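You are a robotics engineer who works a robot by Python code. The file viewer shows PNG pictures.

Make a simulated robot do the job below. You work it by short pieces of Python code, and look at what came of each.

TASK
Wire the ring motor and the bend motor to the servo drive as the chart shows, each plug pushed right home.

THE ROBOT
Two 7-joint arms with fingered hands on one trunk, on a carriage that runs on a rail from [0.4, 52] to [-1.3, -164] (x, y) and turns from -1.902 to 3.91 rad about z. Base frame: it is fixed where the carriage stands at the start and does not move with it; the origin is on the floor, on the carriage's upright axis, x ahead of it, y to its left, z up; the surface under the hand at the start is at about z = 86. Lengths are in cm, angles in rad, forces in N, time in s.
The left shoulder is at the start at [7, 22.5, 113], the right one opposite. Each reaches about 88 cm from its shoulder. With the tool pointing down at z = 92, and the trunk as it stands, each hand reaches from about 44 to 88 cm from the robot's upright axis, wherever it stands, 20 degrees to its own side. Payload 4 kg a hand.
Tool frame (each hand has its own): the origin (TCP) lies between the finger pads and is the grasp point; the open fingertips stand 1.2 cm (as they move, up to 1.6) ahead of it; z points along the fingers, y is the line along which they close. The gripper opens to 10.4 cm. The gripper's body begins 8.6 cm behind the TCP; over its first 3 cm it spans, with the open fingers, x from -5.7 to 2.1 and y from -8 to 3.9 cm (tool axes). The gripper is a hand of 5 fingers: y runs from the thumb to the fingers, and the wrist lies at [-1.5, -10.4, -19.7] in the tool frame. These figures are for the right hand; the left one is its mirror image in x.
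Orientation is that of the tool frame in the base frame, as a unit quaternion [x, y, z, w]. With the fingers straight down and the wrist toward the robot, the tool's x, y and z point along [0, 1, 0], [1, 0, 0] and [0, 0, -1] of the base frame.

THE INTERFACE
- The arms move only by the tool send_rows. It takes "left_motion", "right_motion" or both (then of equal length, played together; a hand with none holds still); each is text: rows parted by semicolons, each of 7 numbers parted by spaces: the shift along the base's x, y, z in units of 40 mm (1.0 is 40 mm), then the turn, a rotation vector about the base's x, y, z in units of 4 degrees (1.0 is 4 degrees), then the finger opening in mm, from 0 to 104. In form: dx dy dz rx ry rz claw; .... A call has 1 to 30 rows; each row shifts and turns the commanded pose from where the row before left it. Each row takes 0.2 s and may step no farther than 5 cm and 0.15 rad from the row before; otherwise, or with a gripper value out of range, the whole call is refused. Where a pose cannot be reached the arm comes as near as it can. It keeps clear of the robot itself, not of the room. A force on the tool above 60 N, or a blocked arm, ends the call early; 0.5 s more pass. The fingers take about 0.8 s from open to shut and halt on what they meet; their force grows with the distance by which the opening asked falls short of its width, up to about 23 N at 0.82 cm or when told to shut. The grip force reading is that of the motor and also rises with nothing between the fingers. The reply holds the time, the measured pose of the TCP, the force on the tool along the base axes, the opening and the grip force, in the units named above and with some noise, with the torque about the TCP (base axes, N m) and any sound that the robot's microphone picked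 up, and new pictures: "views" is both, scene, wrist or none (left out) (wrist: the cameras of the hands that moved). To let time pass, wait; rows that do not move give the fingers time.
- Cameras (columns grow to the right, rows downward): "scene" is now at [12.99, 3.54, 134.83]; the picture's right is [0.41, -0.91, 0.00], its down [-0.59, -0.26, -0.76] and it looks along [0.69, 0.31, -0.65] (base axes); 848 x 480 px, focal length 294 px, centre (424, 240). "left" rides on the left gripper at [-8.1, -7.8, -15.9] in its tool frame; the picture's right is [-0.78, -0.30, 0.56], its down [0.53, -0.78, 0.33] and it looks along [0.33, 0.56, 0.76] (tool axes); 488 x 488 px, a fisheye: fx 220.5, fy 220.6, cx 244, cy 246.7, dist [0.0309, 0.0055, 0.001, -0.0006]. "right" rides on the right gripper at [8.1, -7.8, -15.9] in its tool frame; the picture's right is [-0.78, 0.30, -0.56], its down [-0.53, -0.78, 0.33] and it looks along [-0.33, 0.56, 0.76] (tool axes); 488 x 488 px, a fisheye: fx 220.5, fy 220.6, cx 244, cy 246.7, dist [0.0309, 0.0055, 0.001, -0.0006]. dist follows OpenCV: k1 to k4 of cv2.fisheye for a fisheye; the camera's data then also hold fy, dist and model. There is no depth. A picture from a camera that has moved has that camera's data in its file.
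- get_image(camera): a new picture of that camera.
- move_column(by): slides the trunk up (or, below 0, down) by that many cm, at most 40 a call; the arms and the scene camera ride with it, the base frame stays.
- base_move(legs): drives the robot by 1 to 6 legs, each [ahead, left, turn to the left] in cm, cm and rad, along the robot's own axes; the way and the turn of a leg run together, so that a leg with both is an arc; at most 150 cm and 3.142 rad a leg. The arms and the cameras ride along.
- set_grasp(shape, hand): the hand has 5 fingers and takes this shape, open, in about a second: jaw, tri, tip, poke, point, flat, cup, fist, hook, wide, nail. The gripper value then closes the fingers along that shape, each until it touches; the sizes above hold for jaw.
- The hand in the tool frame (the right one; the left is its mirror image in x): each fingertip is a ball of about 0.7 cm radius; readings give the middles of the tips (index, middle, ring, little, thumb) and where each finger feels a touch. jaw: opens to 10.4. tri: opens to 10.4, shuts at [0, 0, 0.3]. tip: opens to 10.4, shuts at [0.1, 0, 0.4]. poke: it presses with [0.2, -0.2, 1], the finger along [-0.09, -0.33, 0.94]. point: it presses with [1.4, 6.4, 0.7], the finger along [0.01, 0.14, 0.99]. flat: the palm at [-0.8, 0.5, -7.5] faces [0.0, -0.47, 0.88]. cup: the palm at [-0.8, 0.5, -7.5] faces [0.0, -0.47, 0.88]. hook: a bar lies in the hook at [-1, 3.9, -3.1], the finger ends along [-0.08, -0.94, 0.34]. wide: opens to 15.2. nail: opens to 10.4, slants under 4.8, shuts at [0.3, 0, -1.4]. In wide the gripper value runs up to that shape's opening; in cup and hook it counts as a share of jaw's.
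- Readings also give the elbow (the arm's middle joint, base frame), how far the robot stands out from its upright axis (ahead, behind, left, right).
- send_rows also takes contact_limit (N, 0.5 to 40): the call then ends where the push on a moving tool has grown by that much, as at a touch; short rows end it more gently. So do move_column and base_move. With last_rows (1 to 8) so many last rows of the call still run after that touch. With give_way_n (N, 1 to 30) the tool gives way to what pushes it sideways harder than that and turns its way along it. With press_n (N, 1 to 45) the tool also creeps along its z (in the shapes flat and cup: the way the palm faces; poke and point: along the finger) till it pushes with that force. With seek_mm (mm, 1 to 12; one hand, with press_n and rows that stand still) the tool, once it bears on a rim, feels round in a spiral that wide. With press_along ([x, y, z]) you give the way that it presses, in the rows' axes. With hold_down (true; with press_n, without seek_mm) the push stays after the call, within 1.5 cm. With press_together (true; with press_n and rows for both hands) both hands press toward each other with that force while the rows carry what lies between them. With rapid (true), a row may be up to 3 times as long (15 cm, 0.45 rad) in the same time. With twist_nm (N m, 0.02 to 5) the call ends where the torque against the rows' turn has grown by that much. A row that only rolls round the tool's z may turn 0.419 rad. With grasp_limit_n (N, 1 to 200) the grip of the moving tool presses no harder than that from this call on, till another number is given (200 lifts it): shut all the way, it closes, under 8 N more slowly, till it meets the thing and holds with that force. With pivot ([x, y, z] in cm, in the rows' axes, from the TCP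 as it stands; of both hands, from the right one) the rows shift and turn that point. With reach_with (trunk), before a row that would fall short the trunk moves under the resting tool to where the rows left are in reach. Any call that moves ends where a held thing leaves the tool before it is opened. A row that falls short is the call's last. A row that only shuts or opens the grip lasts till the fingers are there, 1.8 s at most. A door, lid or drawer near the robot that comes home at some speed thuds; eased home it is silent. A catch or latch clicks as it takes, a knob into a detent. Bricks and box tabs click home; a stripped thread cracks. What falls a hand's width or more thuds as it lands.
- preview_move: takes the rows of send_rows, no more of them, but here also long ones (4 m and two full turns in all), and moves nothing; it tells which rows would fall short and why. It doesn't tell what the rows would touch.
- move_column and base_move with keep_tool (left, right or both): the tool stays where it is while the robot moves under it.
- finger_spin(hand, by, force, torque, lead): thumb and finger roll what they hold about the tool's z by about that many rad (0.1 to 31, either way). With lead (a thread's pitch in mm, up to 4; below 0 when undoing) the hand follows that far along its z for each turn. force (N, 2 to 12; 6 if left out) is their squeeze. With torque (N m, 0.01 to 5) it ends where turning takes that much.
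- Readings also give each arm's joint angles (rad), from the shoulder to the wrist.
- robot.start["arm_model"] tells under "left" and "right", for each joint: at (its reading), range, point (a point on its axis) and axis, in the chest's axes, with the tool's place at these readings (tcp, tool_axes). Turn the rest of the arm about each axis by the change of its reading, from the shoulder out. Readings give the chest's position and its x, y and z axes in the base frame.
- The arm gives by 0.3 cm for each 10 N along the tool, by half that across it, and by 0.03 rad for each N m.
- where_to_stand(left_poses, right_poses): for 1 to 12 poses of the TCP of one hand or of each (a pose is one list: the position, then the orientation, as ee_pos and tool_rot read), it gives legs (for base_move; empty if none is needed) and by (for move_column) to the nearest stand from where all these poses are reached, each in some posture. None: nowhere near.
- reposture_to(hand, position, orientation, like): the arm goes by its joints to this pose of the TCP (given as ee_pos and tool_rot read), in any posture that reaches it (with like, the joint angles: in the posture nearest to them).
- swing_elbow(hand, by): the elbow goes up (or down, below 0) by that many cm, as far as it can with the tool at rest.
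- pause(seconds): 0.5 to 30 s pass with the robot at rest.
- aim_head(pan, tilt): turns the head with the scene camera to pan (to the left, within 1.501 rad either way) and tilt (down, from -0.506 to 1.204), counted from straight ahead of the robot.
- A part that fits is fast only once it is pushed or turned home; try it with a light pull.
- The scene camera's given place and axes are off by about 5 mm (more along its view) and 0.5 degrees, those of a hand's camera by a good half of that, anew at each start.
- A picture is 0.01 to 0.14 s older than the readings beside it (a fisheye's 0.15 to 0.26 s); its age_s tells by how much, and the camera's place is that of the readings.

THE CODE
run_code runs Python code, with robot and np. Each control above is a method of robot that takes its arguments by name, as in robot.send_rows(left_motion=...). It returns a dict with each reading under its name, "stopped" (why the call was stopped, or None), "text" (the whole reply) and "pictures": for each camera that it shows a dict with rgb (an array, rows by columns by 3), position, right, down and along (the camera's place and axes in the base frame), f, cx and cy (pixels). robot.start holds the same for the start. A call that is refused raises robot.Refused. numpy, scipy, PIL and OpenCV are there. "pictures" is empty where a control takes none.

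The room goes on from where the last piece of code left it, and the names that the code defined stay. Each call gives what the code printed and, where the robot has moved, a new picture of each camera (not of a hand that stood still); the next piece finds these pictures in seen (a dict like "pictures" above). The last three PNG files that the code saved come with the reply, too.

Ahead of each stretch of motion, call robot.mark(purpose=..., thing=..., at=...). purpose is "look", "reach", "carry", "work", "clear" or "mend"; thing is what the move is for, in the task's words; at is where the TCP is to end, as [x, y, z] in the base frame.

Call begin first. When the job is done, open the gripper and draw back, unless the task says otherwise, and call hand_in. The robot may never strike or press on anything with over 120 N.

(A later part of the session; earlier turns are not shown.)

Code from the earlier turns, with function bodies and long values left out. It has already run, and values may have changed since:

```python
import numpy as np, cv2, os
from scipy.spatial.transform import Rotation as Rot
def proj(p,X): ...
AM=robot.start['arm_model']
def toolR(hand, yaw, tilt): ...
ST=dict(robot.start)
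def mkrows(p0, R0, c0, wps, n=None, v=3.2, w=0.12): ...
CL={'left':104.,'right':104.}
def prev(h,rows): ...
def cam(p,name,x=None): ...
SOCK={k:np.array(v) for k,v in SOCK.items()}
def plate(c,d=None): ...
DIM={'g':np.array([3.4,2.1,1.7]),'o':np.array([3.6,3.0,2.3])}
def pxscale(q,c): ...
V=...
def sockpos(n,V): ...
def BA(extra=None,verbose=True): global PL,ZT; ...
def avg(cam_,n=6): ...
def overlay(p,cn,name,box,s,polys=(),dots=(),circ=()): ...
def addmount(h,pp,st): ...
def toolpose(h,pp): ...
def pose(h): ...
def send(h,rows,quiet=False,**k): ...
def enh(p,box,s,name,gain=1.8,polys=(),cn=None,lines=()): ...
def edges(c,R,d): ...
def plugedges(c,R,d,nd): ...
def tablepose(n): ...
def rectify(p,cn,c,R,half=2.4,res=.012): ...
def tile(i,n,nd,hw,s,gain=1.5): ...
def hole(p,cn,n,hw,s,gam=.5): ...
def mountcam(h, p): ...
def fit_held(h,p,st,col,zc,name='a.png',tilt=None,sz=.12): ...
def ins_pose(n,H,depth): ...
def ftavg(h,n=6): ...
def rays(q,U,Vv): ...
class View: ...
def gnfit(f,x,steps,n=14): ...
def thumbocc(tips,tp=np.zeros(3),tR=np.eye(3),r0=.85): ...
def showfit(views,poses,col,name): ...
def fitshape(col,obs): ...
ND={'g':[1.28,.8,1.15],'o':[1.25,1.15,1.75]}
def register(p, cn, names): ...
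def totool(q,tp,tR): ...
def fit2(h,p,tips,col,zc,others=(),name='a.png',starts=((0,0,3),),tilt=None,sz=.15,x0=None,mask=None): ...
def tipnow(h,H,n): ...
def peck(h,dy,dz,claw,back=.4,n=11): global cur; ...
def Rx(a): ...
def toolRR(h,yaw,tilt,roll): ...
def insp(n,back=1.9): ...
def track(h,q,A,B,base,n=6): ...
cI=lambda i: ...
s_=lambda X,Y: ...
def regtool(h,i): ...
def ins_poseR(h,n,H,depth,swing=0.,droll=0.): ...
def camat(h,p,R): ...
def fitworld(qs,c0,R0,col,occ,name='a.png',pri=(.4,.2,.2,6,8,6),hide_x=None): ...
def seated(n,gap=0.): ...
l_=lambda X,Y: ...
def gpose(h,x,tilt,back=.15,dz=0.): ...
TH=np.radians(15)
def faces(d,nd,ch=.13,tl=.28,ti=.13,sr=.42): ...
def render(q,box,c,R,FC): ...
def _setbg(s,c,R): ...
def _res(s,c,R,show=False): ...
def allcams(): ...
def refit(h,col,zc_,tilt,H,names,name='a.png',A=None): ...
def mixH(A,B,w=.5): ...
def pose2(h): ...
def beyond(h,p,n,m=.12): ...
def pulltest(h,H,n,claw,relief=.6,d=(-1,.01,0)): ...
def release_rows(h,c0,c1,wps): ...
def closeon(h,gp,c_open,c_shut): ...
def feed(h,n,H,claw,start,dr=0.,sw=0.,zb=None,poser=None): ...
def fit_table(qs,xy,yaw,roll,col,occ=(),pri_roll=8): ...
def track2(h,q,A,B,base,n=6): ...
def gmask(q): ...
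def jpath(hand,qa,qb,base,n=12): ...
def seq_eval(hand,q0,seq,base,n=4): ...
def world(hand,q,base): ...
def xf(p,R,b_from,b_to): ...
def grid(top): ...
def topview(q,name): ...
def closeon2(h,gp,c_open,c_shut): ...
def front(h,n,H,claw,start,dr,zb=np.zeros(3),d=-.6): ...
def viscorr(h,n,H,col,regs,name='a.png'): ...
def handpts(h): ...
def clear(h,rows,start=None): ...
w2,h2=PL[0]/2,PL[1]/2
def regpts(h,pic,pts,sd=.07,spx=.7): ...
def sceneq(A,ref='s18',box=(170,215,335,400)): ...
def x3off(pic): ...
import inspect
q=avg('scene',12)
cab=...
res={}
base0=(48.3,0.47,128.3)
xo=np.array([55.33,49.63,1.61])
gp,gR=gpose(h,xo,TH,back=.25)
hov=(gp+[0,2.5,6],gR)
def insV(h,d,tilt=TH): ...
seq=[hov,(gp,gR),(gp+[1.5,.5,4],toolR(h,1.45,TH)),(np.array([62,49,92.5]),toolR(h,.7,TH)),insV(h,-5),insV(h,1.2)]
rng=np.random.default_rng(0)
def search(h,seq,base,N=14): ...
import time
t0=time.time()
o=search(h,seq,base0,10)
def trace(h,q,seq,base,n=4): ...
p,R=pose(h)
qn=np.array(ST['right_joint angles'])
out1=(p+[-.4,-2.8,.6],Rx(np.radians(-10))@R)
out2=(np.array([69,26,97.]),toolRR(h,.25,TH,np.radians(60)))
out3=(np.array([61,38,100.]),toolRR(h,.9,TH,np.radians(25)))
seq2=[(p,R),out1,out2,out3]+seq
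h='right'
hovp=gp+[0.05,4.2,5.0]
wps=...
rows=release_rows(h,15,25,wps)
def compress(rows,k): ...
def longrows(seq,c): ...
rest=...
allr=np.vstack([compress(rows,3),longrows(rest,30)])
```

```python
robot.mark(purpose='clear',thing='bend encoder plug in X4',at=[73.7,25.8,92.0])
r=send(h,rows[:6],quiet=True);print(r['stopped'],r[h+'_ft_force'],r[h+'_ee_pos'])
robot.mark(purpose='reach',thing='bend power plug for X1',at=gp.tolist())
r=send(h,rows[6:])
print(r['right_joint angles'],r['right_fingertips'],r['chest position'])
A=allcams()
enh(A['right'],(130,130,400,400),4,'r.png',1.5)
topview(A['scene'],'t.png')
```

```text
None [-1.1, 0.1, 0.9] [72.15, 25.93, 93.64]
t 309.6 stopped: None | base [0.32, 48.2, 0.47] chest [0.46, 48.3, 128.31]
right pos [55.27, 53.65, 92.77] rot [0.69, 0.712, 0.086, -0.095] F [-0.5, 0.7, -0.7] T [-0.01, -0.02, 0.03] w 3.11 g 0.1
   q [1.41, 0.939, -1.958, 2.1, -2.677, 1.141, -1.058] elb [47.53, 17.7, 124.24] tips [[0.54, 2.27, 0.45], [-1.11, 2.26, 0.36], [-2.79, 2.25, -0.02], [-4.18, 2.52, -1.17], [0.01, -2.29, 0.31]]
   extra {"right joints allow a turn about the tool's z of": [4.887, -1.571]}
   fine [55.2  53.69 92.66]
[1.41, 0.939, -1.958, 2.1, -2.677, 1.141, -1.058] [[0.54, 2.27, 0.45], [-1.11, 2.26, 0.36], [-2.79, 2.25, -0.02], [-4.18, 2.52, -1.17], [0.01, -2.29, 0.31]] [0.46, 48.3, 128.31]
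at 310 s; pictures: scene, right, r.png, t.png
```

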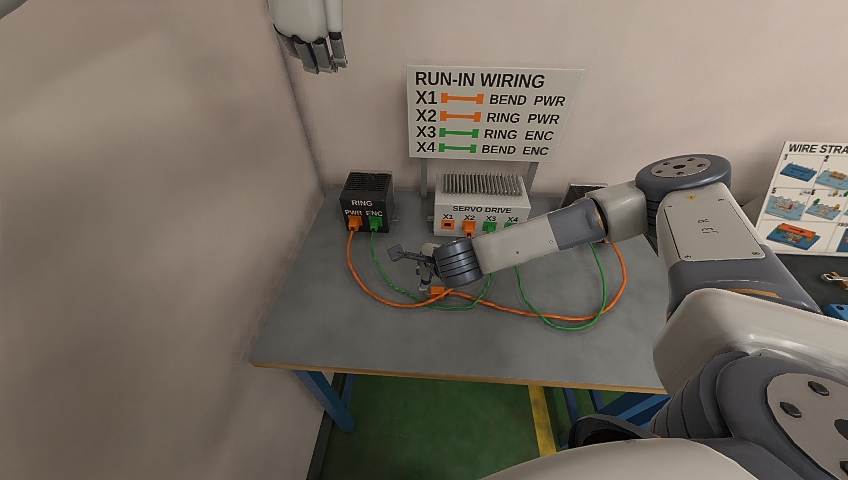

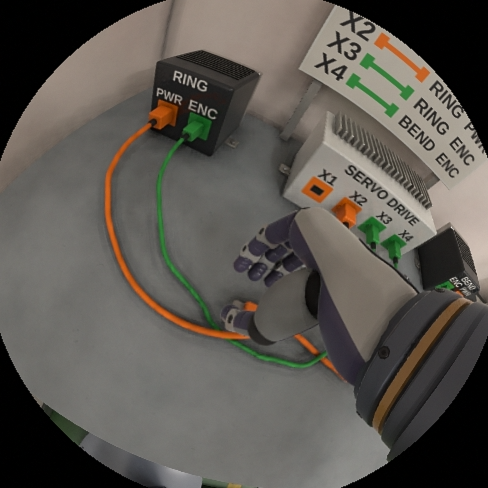

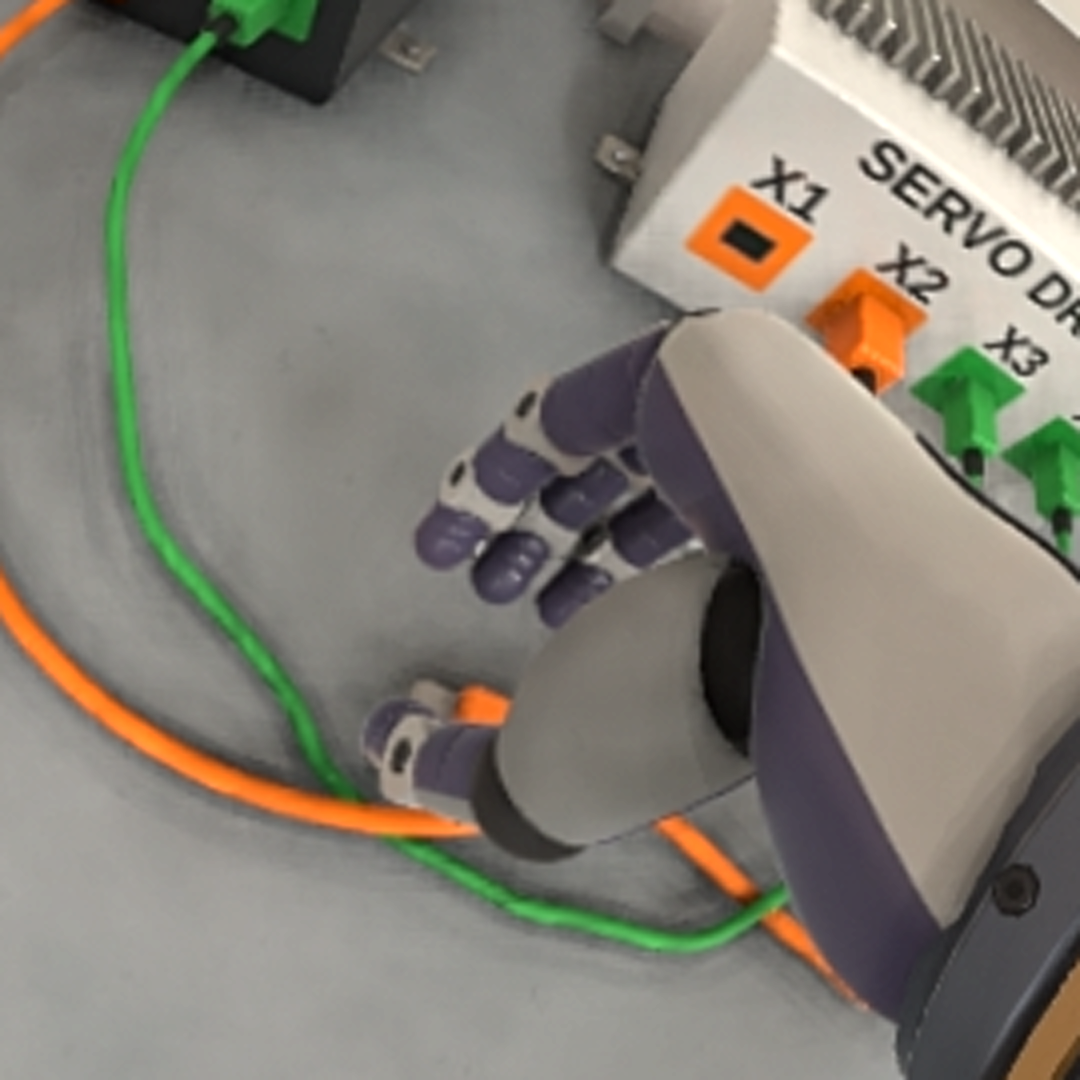

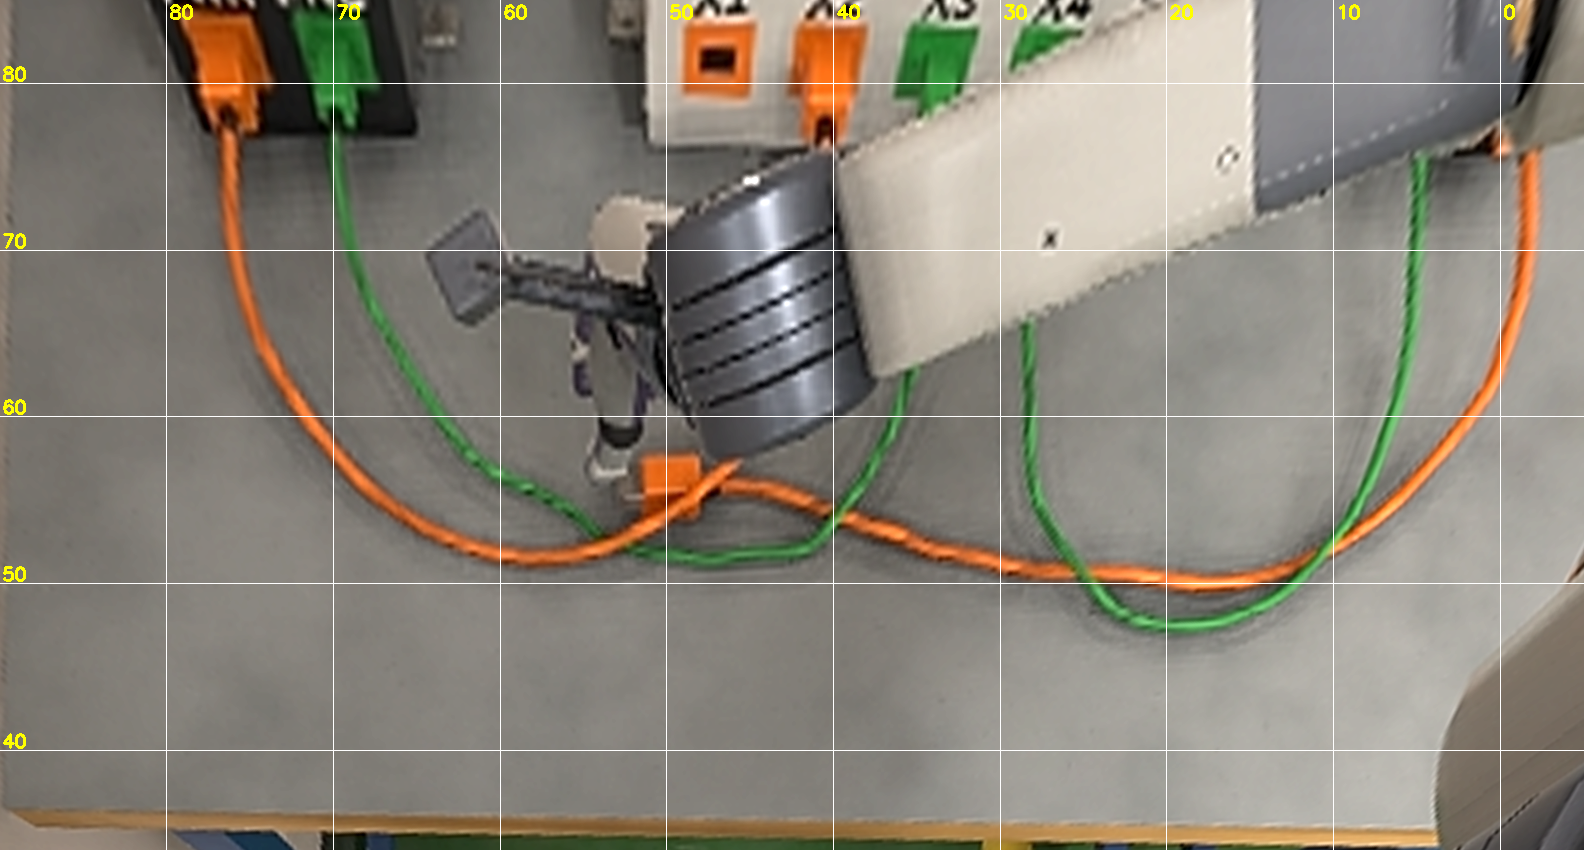

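```python
qr=cam(A['right'],'right');qs=dict(cI('s23'));qs['rgb']=A['scene']['rgb']
def orange(qq):
    im=qq['rgb'].astype(float);return cv2.GaussianBlur(np.clip((im[...,0]-im[...,2]-25)/100,0,1).astype(np.float32),(0,0),.7)
from scipy.ndimage import map_coordinates
q22=cI('r22');qs0=dict(cI('s23'));qs0['rgb']=q['rgb']
Os=[(qq,orange(qq)) for qq in (qs0,q22,qr)]
for y in [58,56,55,54,53,52,51,50]:
    xs,zs=np.meshgrid(np.arange(49,54.6,.05),np.arange(86.1,89,.05));P=np.c_[xs.ravel(),np.full(xs.size,y),zs.ravel()]
    sc=np.ones(len(P))
    for qq,O in Os[:3 if y>51 else 2]:
        uv=proj(qq,P)-.5;sc*=map_coordinates(O,[uv[:,1],uv[:,0]],order=1)
    w=sc**4;print(y,(w@P/w.sum()).round(2),round(sc.max(),2))
c,Rp=res[90][0]
enh(A['right'],(200,270,300,360),8,'r.png',1.5,cn='right',lines=plugedges(c,Rp,DIM['o']-.06,ND['o']))
print(fit_table([q22,qs0],(55.3,49.6),1.6,90,'o',occ=cab)[2])
```

```text
58 [51.4  58.   86.76] 0.77
56 [51.39 56.   86.92] 0.83
55 [51.49 55.   87.01] 0.8
54 [51.63 54.   87.23] 0.84
53 [51.84 53.   87.48] 0.87
52 [52.12 52.   87.76] 0.92
51 [53.41 51.   88.04] 0.97
50 [53.76 50.   87.97] 1.0
c [55.32 49.73 87.15] yaw 1.623 pitch -1.0 roll 92.2 +- [0.03 0.63 1.15] cost 168.4 38.3
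[55.32 49.73  1.62]
at 310 s; pictures: r.png
```

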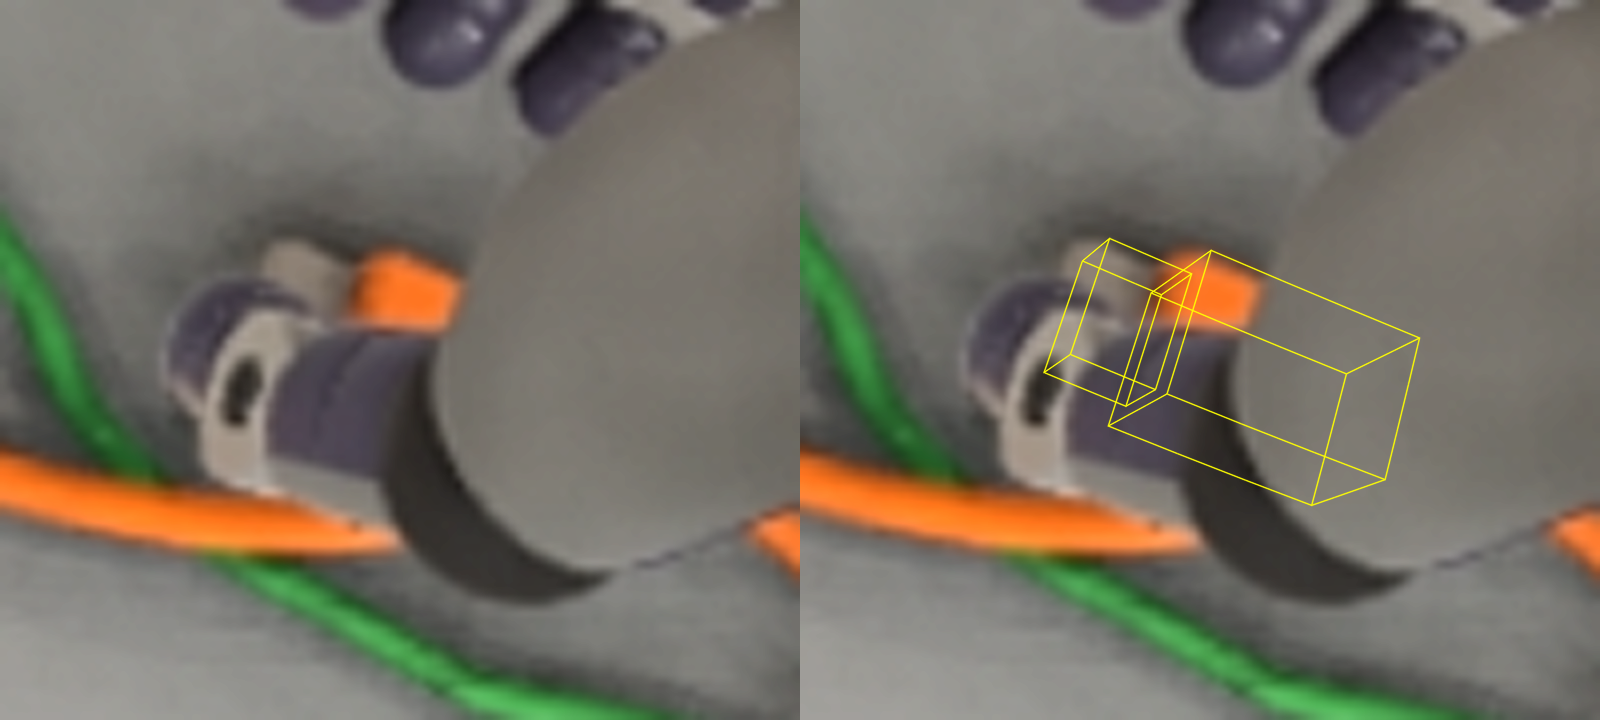

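```python
xo=np.array([55.3,49.77,1.62]);gp,gR=gpose(h,xo,TH,back=.25)
nv=np.array([np.cos(xo[2]),np.sin(xo[2]),0])
p,R=pose2(h)
rows=mkrows(p,R,CL[h],[(gp+nv*4.2+[.25,0,1.2],gR,31),(gp+nv*3.4+[.2,0,.15],gR,31),(gp+nv*1.9+[.03,0,.08],gR,32),(gp+[0,0,.08],gR,32)],v=1.0)
print(len(rows))
r=send(h,rows);print(r.get('right_touch'))
A=allcams()
enh(A['right'],(170,220,340,390),6,'r.png',1.5)
topview(A['scene'],'t.png')
```

```text
11
t 312.2 stopped: None | base [0.33, 48.2, 0.47] chest [0.45, 48.22, 128.51]
right pos [55.49, 49.52, 87.64] rot [0.683, 0.719, 0.089, -0.094] F [-0.1, 0.2, -0.1] T [-0.02, 0.02, -0.03] w 3.16 g 0.1
   q [1.204, 1.042, -1.888, 2.053, -2.852, 1.03, -1.087] elb [45.18, 14.07, 121.17] tips [[0.54, 2.27, 0.45], [-1.11, 2.26, 0.36], [-2.79, 2.25, -0.02], [-4.18, 2.52, -1.17], [0.03, -2.41, 0.31]]
   extra {"right joints allow a turn about the tool's z of": [5.061, 0.0]}
   fine [55.19 49.47 87.63]
None
at 312 s; pictures: scene, right, r.png, t.png
```

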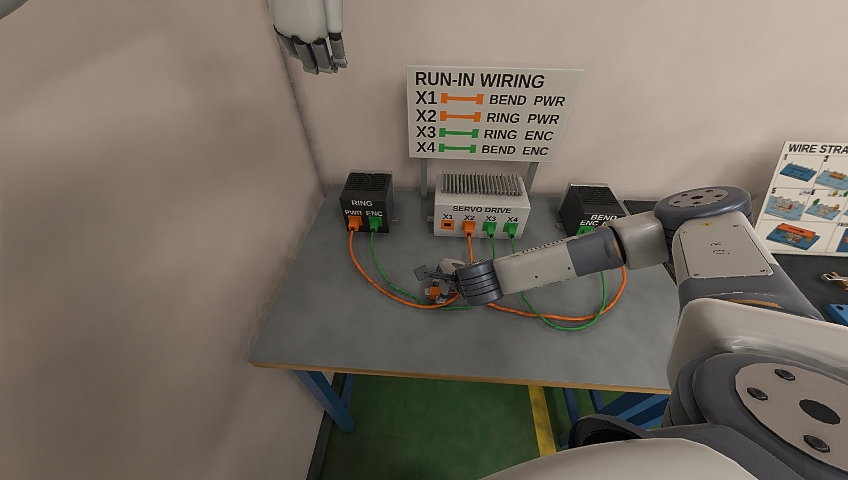

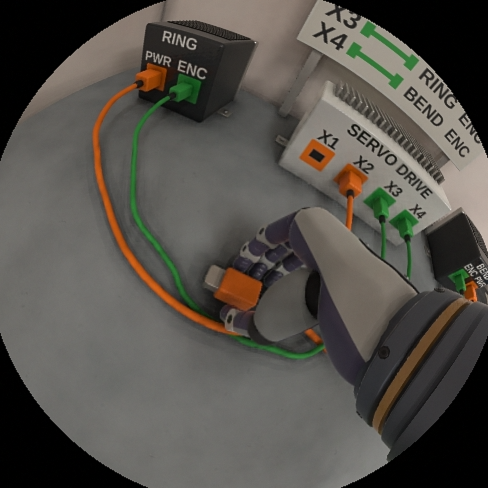

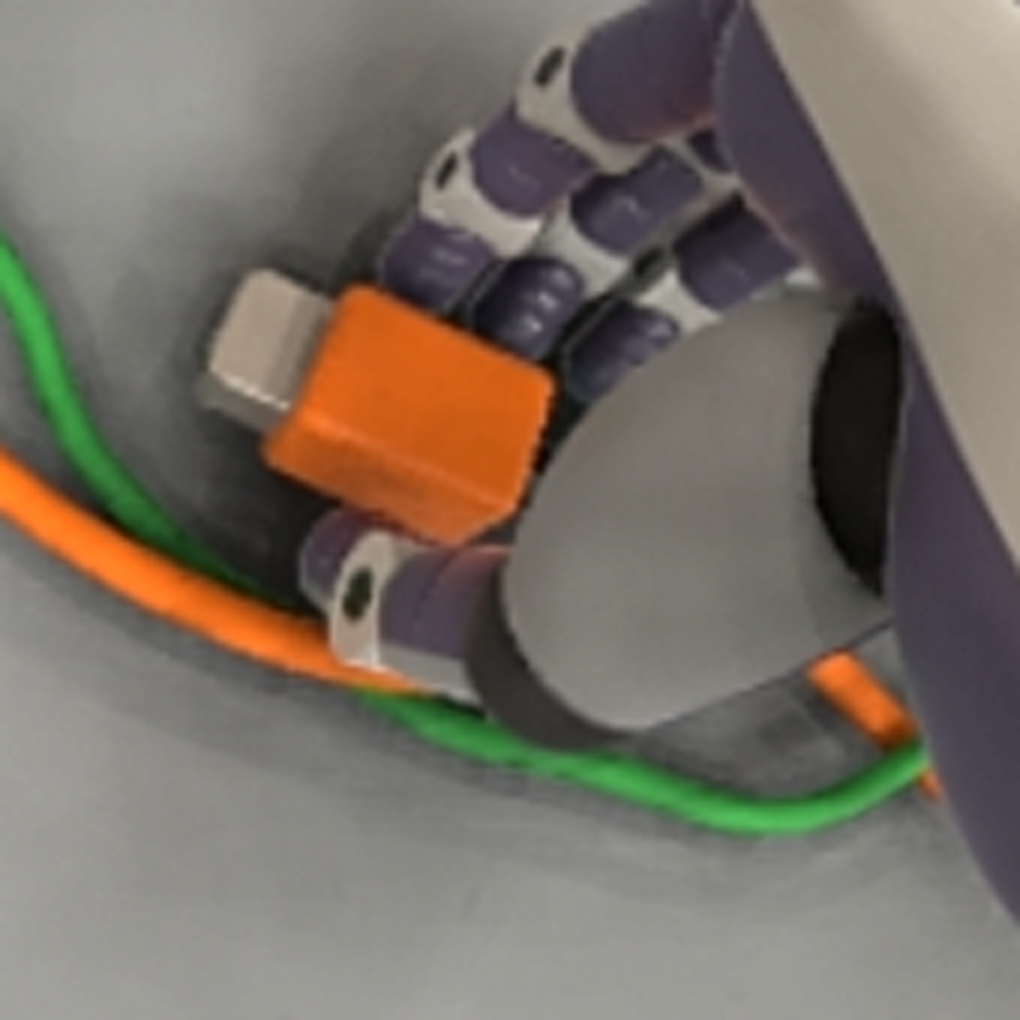

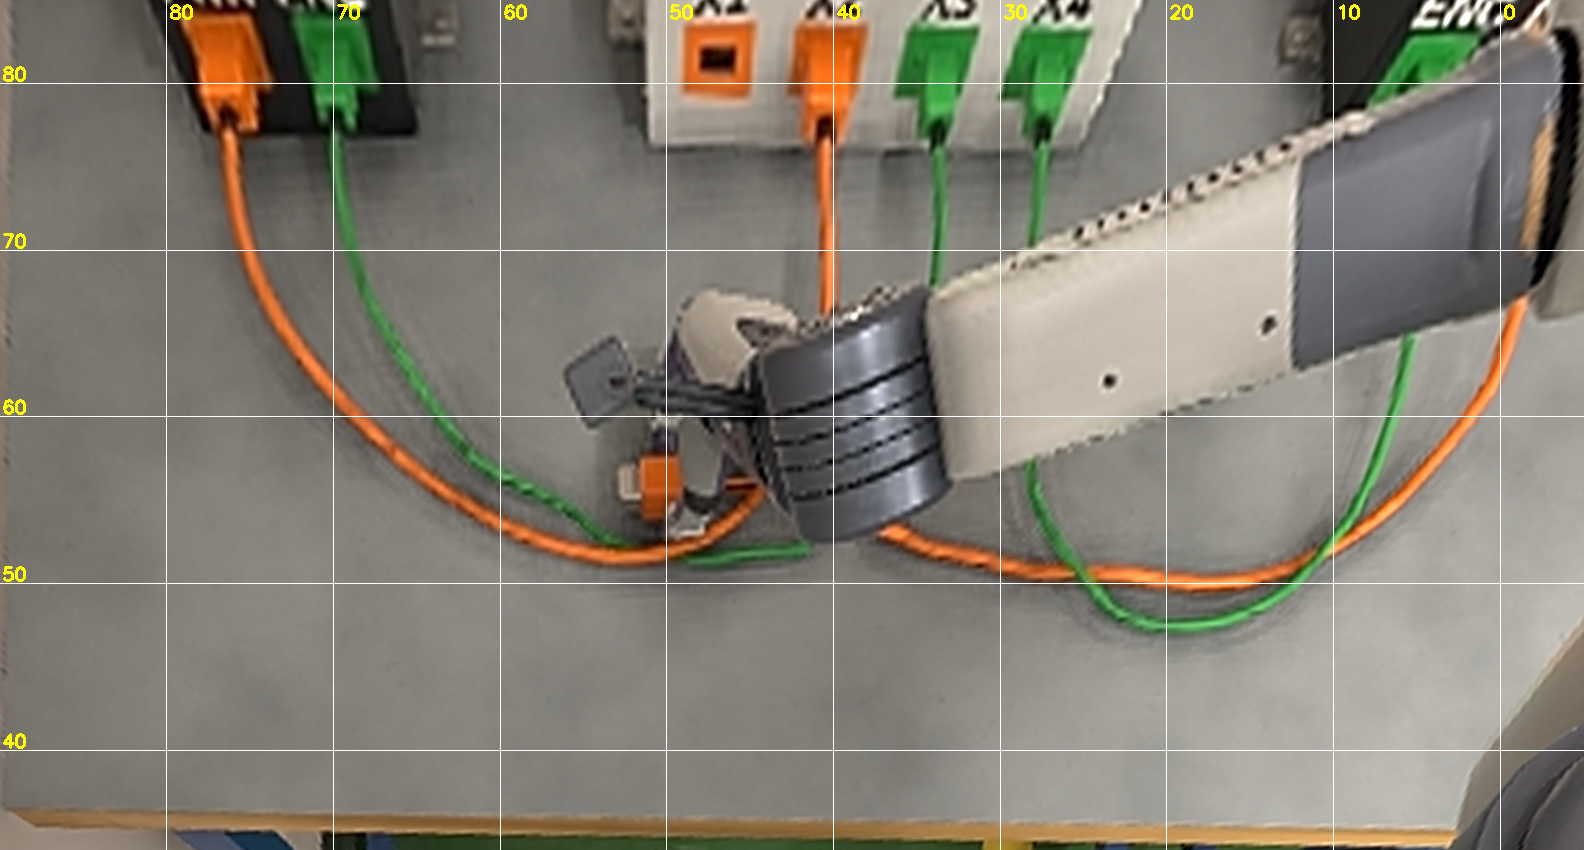

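```python
tp,tR=toolpose(h,A['right']);tips=np.array(ST[h+'_fingertips'])
qr=cam(A['right'],'right')
(c,Rp),vs,xo2,rl=fit_table([qr],(55.3,49.77),1.62,90,'o',occ=thumbocc(tips,tp,tR))
showfit(vs,[(c,Rp)],'o','a.png')
print('tool',tp,'yaw',np.arctan2(tR[1,0],tR[0,0]),'plug rel',toolR(h,0,TH)@tR.T@(c-tp))
```

```text
c [55.1  49.72 87.28] yaw 1.61 pitch -1.0 roll 90.6 +- [0.01 0.36 0.58] cost 262.0 37.1
tool [55.19 49.47 87.63] yaw 1.620500603541522 plug rel [ 0.25  0.08 -0.35]
at 312 s; pictures: a.png
```

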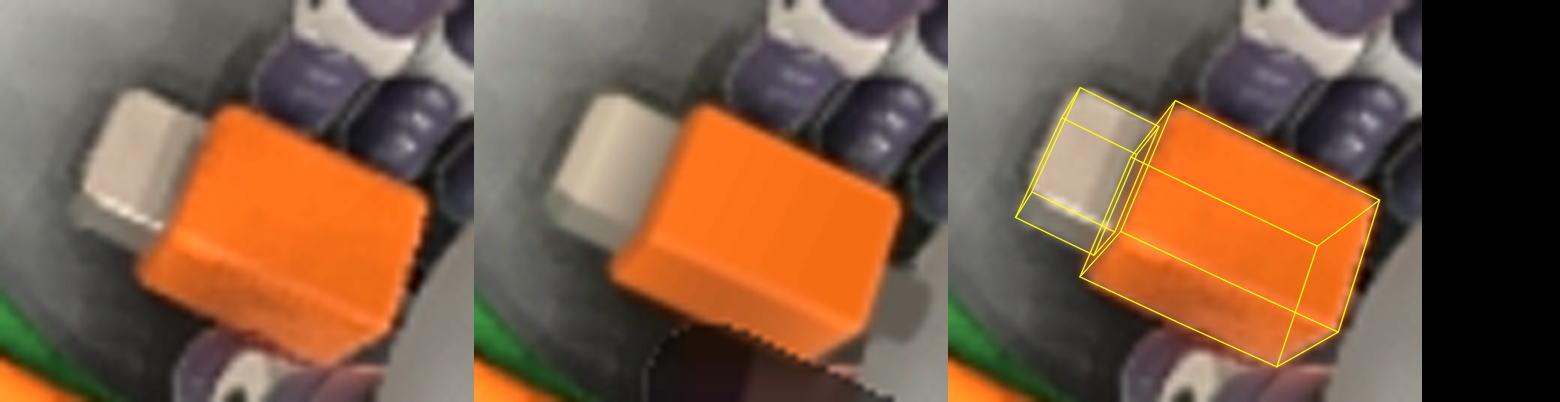

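```python
p,R=pose2(h);g2=np.array([p[0]-.03,p[1],87.57])
zg=closeon2(h,g2,31,11);print(zg,ST['right_touch'])
A=allcams()
enh(A['right'],(170,220,340,390),6,'r.png',1.5)
```

```text
t 314.1 stopped: None | base [0.33, 48.2, 0.47] chest [0.45, 48.26, 128.54]
right pos [55.44, 49.54, 87.63] rot [0.684, 0.718, 0.089, -0.094] F [-0.1, -0.4, 0.7] T [0.0, 0.0, -0.02] w 2.2 g 22.7
   q [1.103, 1.054, -1.768, 2.054, -2.854, 1.047, -1.145] elb [44.56, 13.37, 120.04] tips [[0.6, 1.92, 0.37], [-1.16, 1.98, 0.46], [-2.76, 1.37, 0.0], [-4.36, 1.5, -1.13], [0.07, -1.38, 0.09]]
   extra {'left_mean force': [-0.12, 0.02, 0.11], 'right_mean force': [-0.23, 0.43, 0.49], 'right_touch': [[0.65, 1.48, 0.42], [-1.1, 1.52, 0.32], None, None, [0.08, -0.95, 0.21]], "right joints allow a turn about the tool's z of": [5.061, 0.0]}
   fine [55.28 49.51 87.61]
87.6206884195833 [[0.65, 1.48, 0.42], [-1.1, 1.52, 0.32], None, None, [0.08, -0.95, 0.21]]
at 314 s; pictures: scene, right, r.png
```

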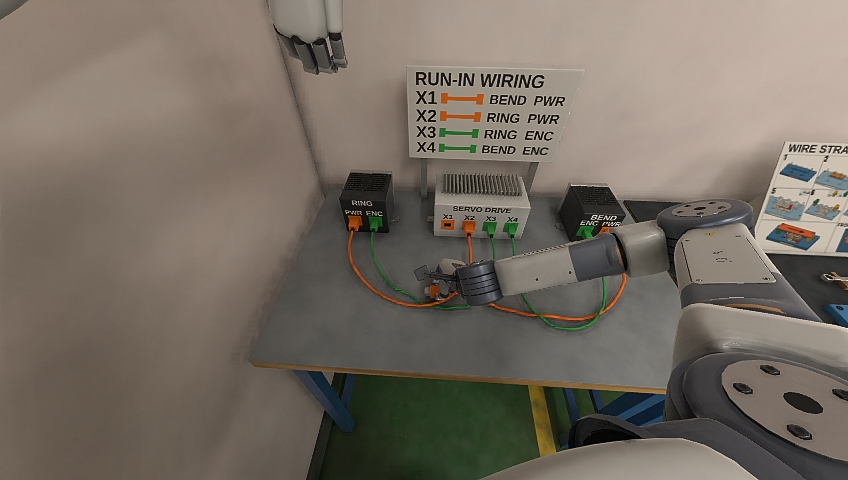

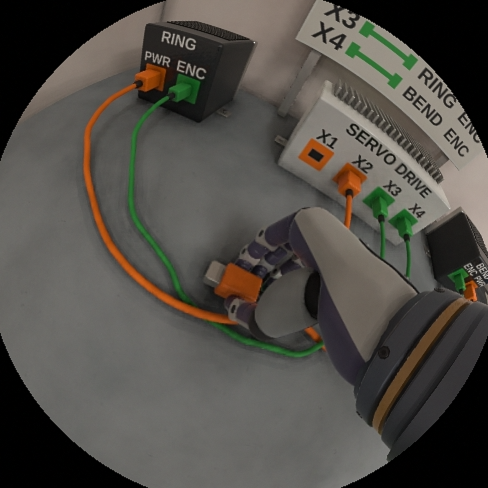

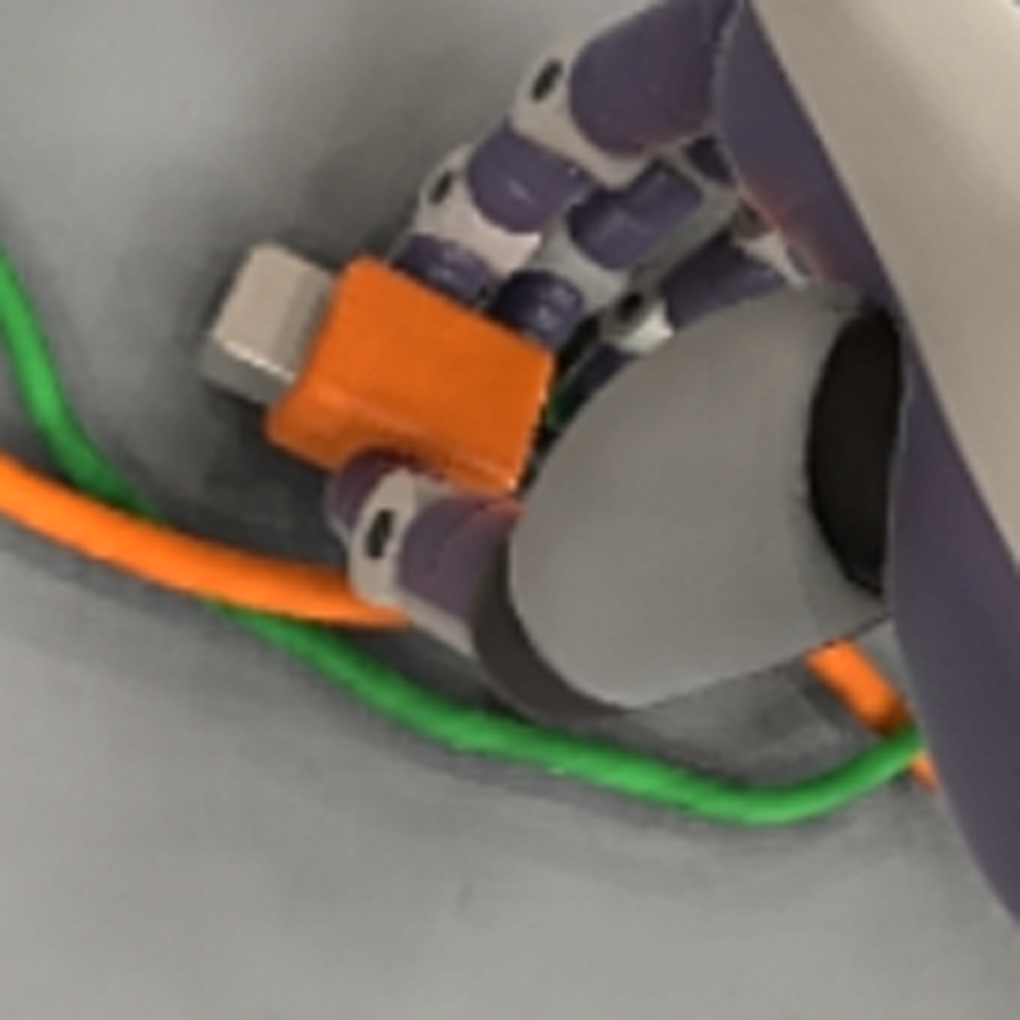

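```python
p,R=pose2(h)
vp=np.array([68.6,47.65,91.7])
rows=mkrows(p,R,11,[(p+[.7,1.6,2.0],toolR(h,1.52,TH),11),(np.array([61,51.6,92.3]),toolR(h,.85,TH),11),(np.array([66,48.6,92.1]),toolR(h,.2,TH),11),(vp,toolR(h,0,TH),11)],v=1.7,w=.1)
print(len(rows));prev(h,rows)
robot.mark(purpose='carry',thing='bend power plug to X1',at=[74.5,47.6,91.45])
r=send(h,rows);print(r.get('right_touch'))
A=allcams()
enh(A['right'],(130,190,340,390),5,'r.png',1.5)
topview(A['scene'],'t.png')
```

```text
19
19 rows: every row is in reach
right fingertips at the last pose, as now bent (base frame): [[69.2, 45.7, 91.4], [67.6, 45.6, 91.0], [65.9, 46.2, 90.9], [64.1, 46.1, 91.7], [68.7, 49.0, 91.5]]
t 318.4 stopped: None | base [0.33, 48.2, 0.47] chest [0.46, 48.36, 128.19]
right pos [68.5, 47.67, 91.71] rot [0.991, 0.0, 0.131, 0.003] F [0.5, -0.6, -0.5] T [0.01, -0.04, 0.05] w 1.55 g 13.0
   q [1.251, 0.555, -1.595, 1.274, -2.21, 1.859, -0.271] elb [49.67, 30.07, 118.73] tips [[0.62, 1.66, 0.49], [-1.13, 1.81, 0.47], [-2.87, 1.05, 0.0], [-4.27, 1.2, -1.26], [0.09, -1.55, 0.31]]
   extra {'right_touch': [[0.56, 1.29, 0.52], [-1.09, 1.34, 0.37], [-2.53, 0.66, 0.04], None, [0.1, -1.13, 0.21]], "right joints allow a turn about the tool's z of": [3.665, -1.745]}
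   fine [68.42 47.59 91.74]
[[0.56, 1.29, 0.52], [-1.09, 1.34, 0.37], [-2.53, 0.66, 0.04], None, [0.1, -1.13, 0.21]]
at 318 s; pictures: scene, right, r.png, t.png
```

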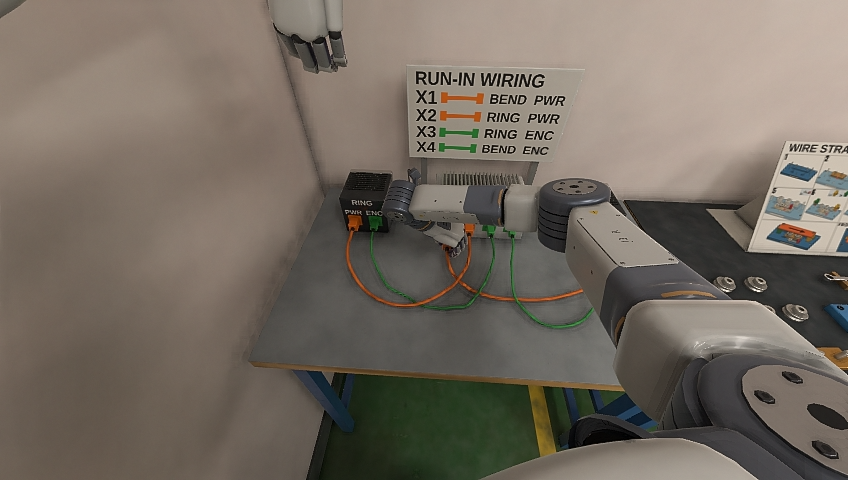

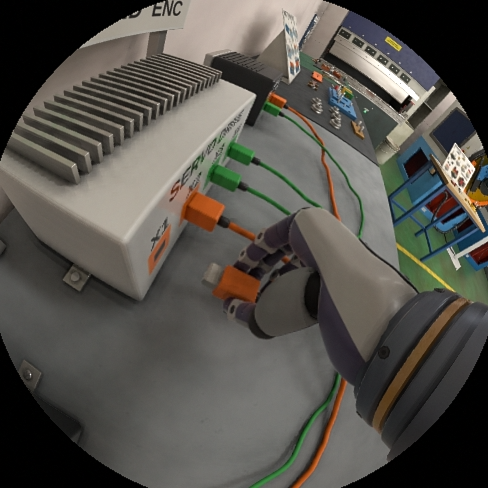

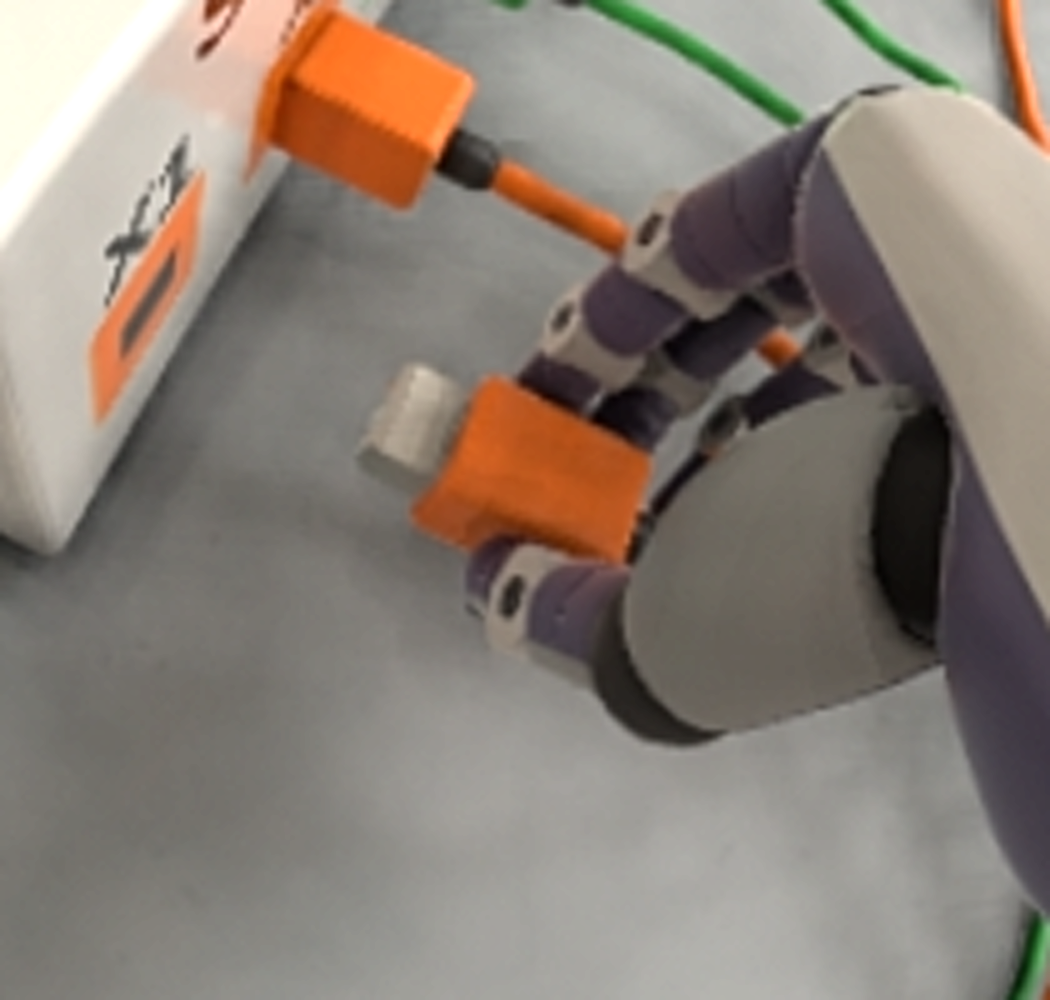

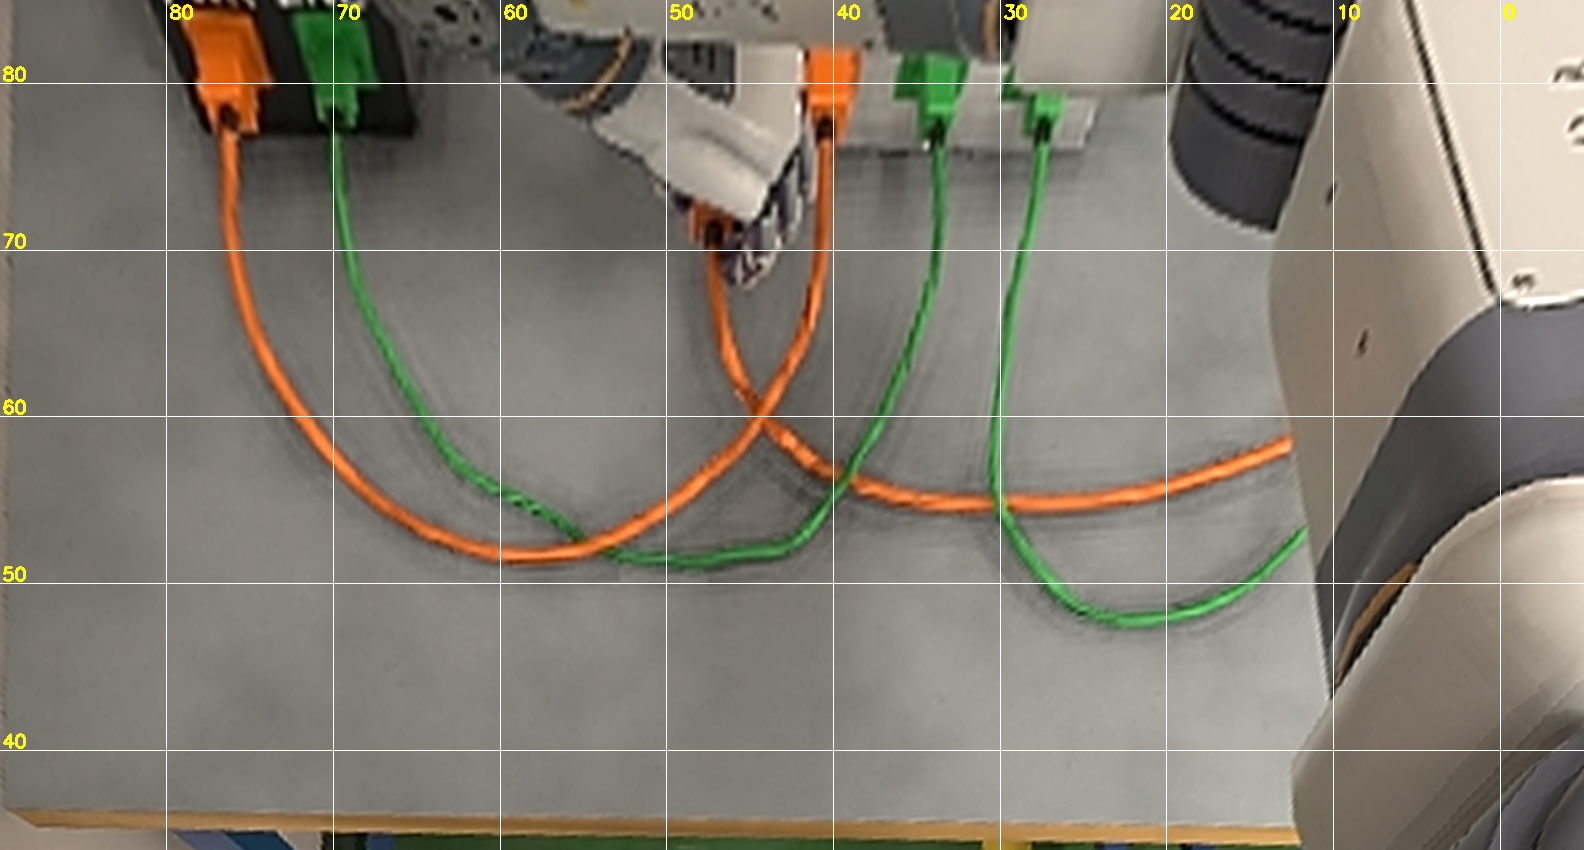

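```python
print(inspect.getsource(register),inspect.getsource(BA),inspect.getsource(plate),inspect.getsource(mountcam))
A=allcams();pic=A['right'];tips=np.array(ST[h+'_fingertips'])
s,Rs=sockpos('X1',V);print(s,np.degrees(np.arctan2(Rs[1,0],Rs[0,0])),w2,h2)
def rect(c,w,hh): 
    P=[c+Rs@np.array([0,a*w,b*hh]) for a,b in((1,1),(-1,1),(-1,-1),(1,-1))];return [(P[i],P[(i+1)%4]) for i in range(4)]
c2,R2=seated('X2')
L=rect(s,w2,h2)+rect(s,.92,.61)+plugedges(c2,R2,DIM['o']-.06,ND['o'])[:12]
enh(pic,(135,180,245,300),7,'r.png',1.4,cn='right',lines=L)
H=fit2(h,pic,tips,'o',zg-85.93-1.11,starts=((0,0,0,90,0,0),(0,0,0,90,0,0.)),tilt=TH) if False else None
```

```text
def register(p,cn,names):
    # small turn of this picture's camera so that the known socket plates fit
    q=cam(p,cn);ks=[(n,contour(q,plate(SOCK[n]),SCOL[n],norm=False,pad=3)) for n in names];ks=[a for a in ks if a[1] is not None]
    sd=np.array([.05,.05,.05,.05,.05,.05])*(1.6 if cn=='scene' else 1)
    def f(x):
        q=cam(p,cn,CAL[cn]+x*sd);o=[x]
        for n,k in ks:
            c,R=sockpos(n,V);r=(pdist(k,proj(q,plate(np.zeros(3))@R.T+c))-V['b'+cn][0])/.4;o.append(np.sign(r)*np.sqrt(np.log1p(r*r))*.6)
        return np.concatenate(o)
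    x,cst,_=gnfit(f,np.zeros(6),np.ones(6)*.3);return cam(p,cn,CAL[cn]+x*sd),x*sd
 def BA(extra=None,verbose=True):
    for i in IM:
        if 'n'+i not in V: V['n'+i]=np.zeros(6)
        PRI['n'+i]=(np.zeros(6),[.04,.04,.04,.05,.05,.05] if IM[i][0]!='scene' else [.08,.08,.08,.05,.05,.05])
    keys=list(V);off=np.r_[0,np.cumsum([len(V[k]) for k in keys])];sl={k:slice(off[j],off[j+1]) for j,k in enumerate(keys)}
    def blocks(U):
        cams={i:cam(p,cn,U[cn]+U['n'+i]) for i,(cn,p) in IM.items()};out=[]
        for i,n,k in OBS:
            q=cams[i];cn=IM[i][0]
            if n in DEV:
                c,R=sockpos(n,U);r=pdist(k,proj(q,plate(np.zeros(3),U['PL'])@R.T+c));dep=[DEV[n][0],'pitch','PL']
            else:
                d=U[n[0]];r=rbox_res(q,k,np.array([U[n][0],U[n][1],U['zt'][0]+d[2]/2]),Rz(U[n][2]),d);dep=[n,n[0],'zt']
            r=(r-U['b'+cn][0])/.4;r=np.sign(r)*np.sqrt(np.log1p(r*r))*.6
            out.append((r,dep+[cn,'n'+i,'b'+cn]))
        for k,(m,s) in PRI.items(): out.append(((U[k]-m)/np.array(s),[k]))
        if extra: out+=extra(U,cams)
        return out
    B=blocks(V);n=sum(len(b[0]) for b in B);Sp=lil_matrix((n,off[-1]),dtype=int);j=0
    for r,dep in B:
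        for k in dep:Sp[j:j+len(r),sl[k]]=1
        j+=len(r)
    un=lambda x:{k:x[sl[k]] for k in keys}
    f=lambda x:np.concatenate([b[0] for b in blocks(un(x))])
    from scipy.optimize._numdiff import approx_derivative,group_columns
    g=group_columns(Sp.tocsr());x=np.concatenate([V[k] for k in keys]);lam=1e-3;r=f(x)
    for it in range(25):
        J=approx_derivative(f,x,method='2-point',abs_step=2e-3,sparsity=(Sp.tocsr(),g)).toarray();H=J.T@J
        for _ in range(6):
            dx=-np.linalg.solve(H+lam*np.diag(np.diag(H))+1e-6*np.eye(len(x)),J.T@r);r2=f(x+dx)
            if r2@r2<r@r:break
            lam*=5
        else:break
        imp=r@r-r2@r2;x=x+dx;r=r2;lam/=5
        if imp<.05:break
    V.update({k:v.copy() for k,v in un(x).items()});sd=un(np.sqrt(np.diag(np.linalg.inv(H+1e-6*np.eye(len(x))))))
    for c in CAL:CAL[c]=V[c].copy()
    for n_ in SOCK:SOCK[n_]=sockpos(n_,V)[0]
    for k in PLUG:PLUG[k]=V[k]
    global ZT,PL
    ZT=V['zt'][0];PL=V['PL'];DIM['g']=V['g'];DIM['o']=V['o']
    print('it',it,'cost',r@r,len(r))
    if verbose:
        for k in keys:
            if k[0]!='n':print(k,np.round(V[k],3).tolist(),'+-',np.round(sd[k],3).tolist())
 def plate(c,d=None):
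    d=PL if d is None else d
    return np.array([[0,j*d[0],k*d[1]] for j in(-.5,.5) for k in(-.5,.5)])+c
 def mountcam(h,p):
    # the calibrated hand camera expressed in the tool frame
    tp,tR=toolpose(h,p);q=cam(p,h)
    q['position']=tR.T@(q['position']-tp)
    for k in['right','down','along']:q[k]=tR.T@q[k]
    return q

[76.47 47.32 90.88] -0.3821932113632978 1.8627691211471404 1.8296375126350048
at 318 s; pictures: r.png
```

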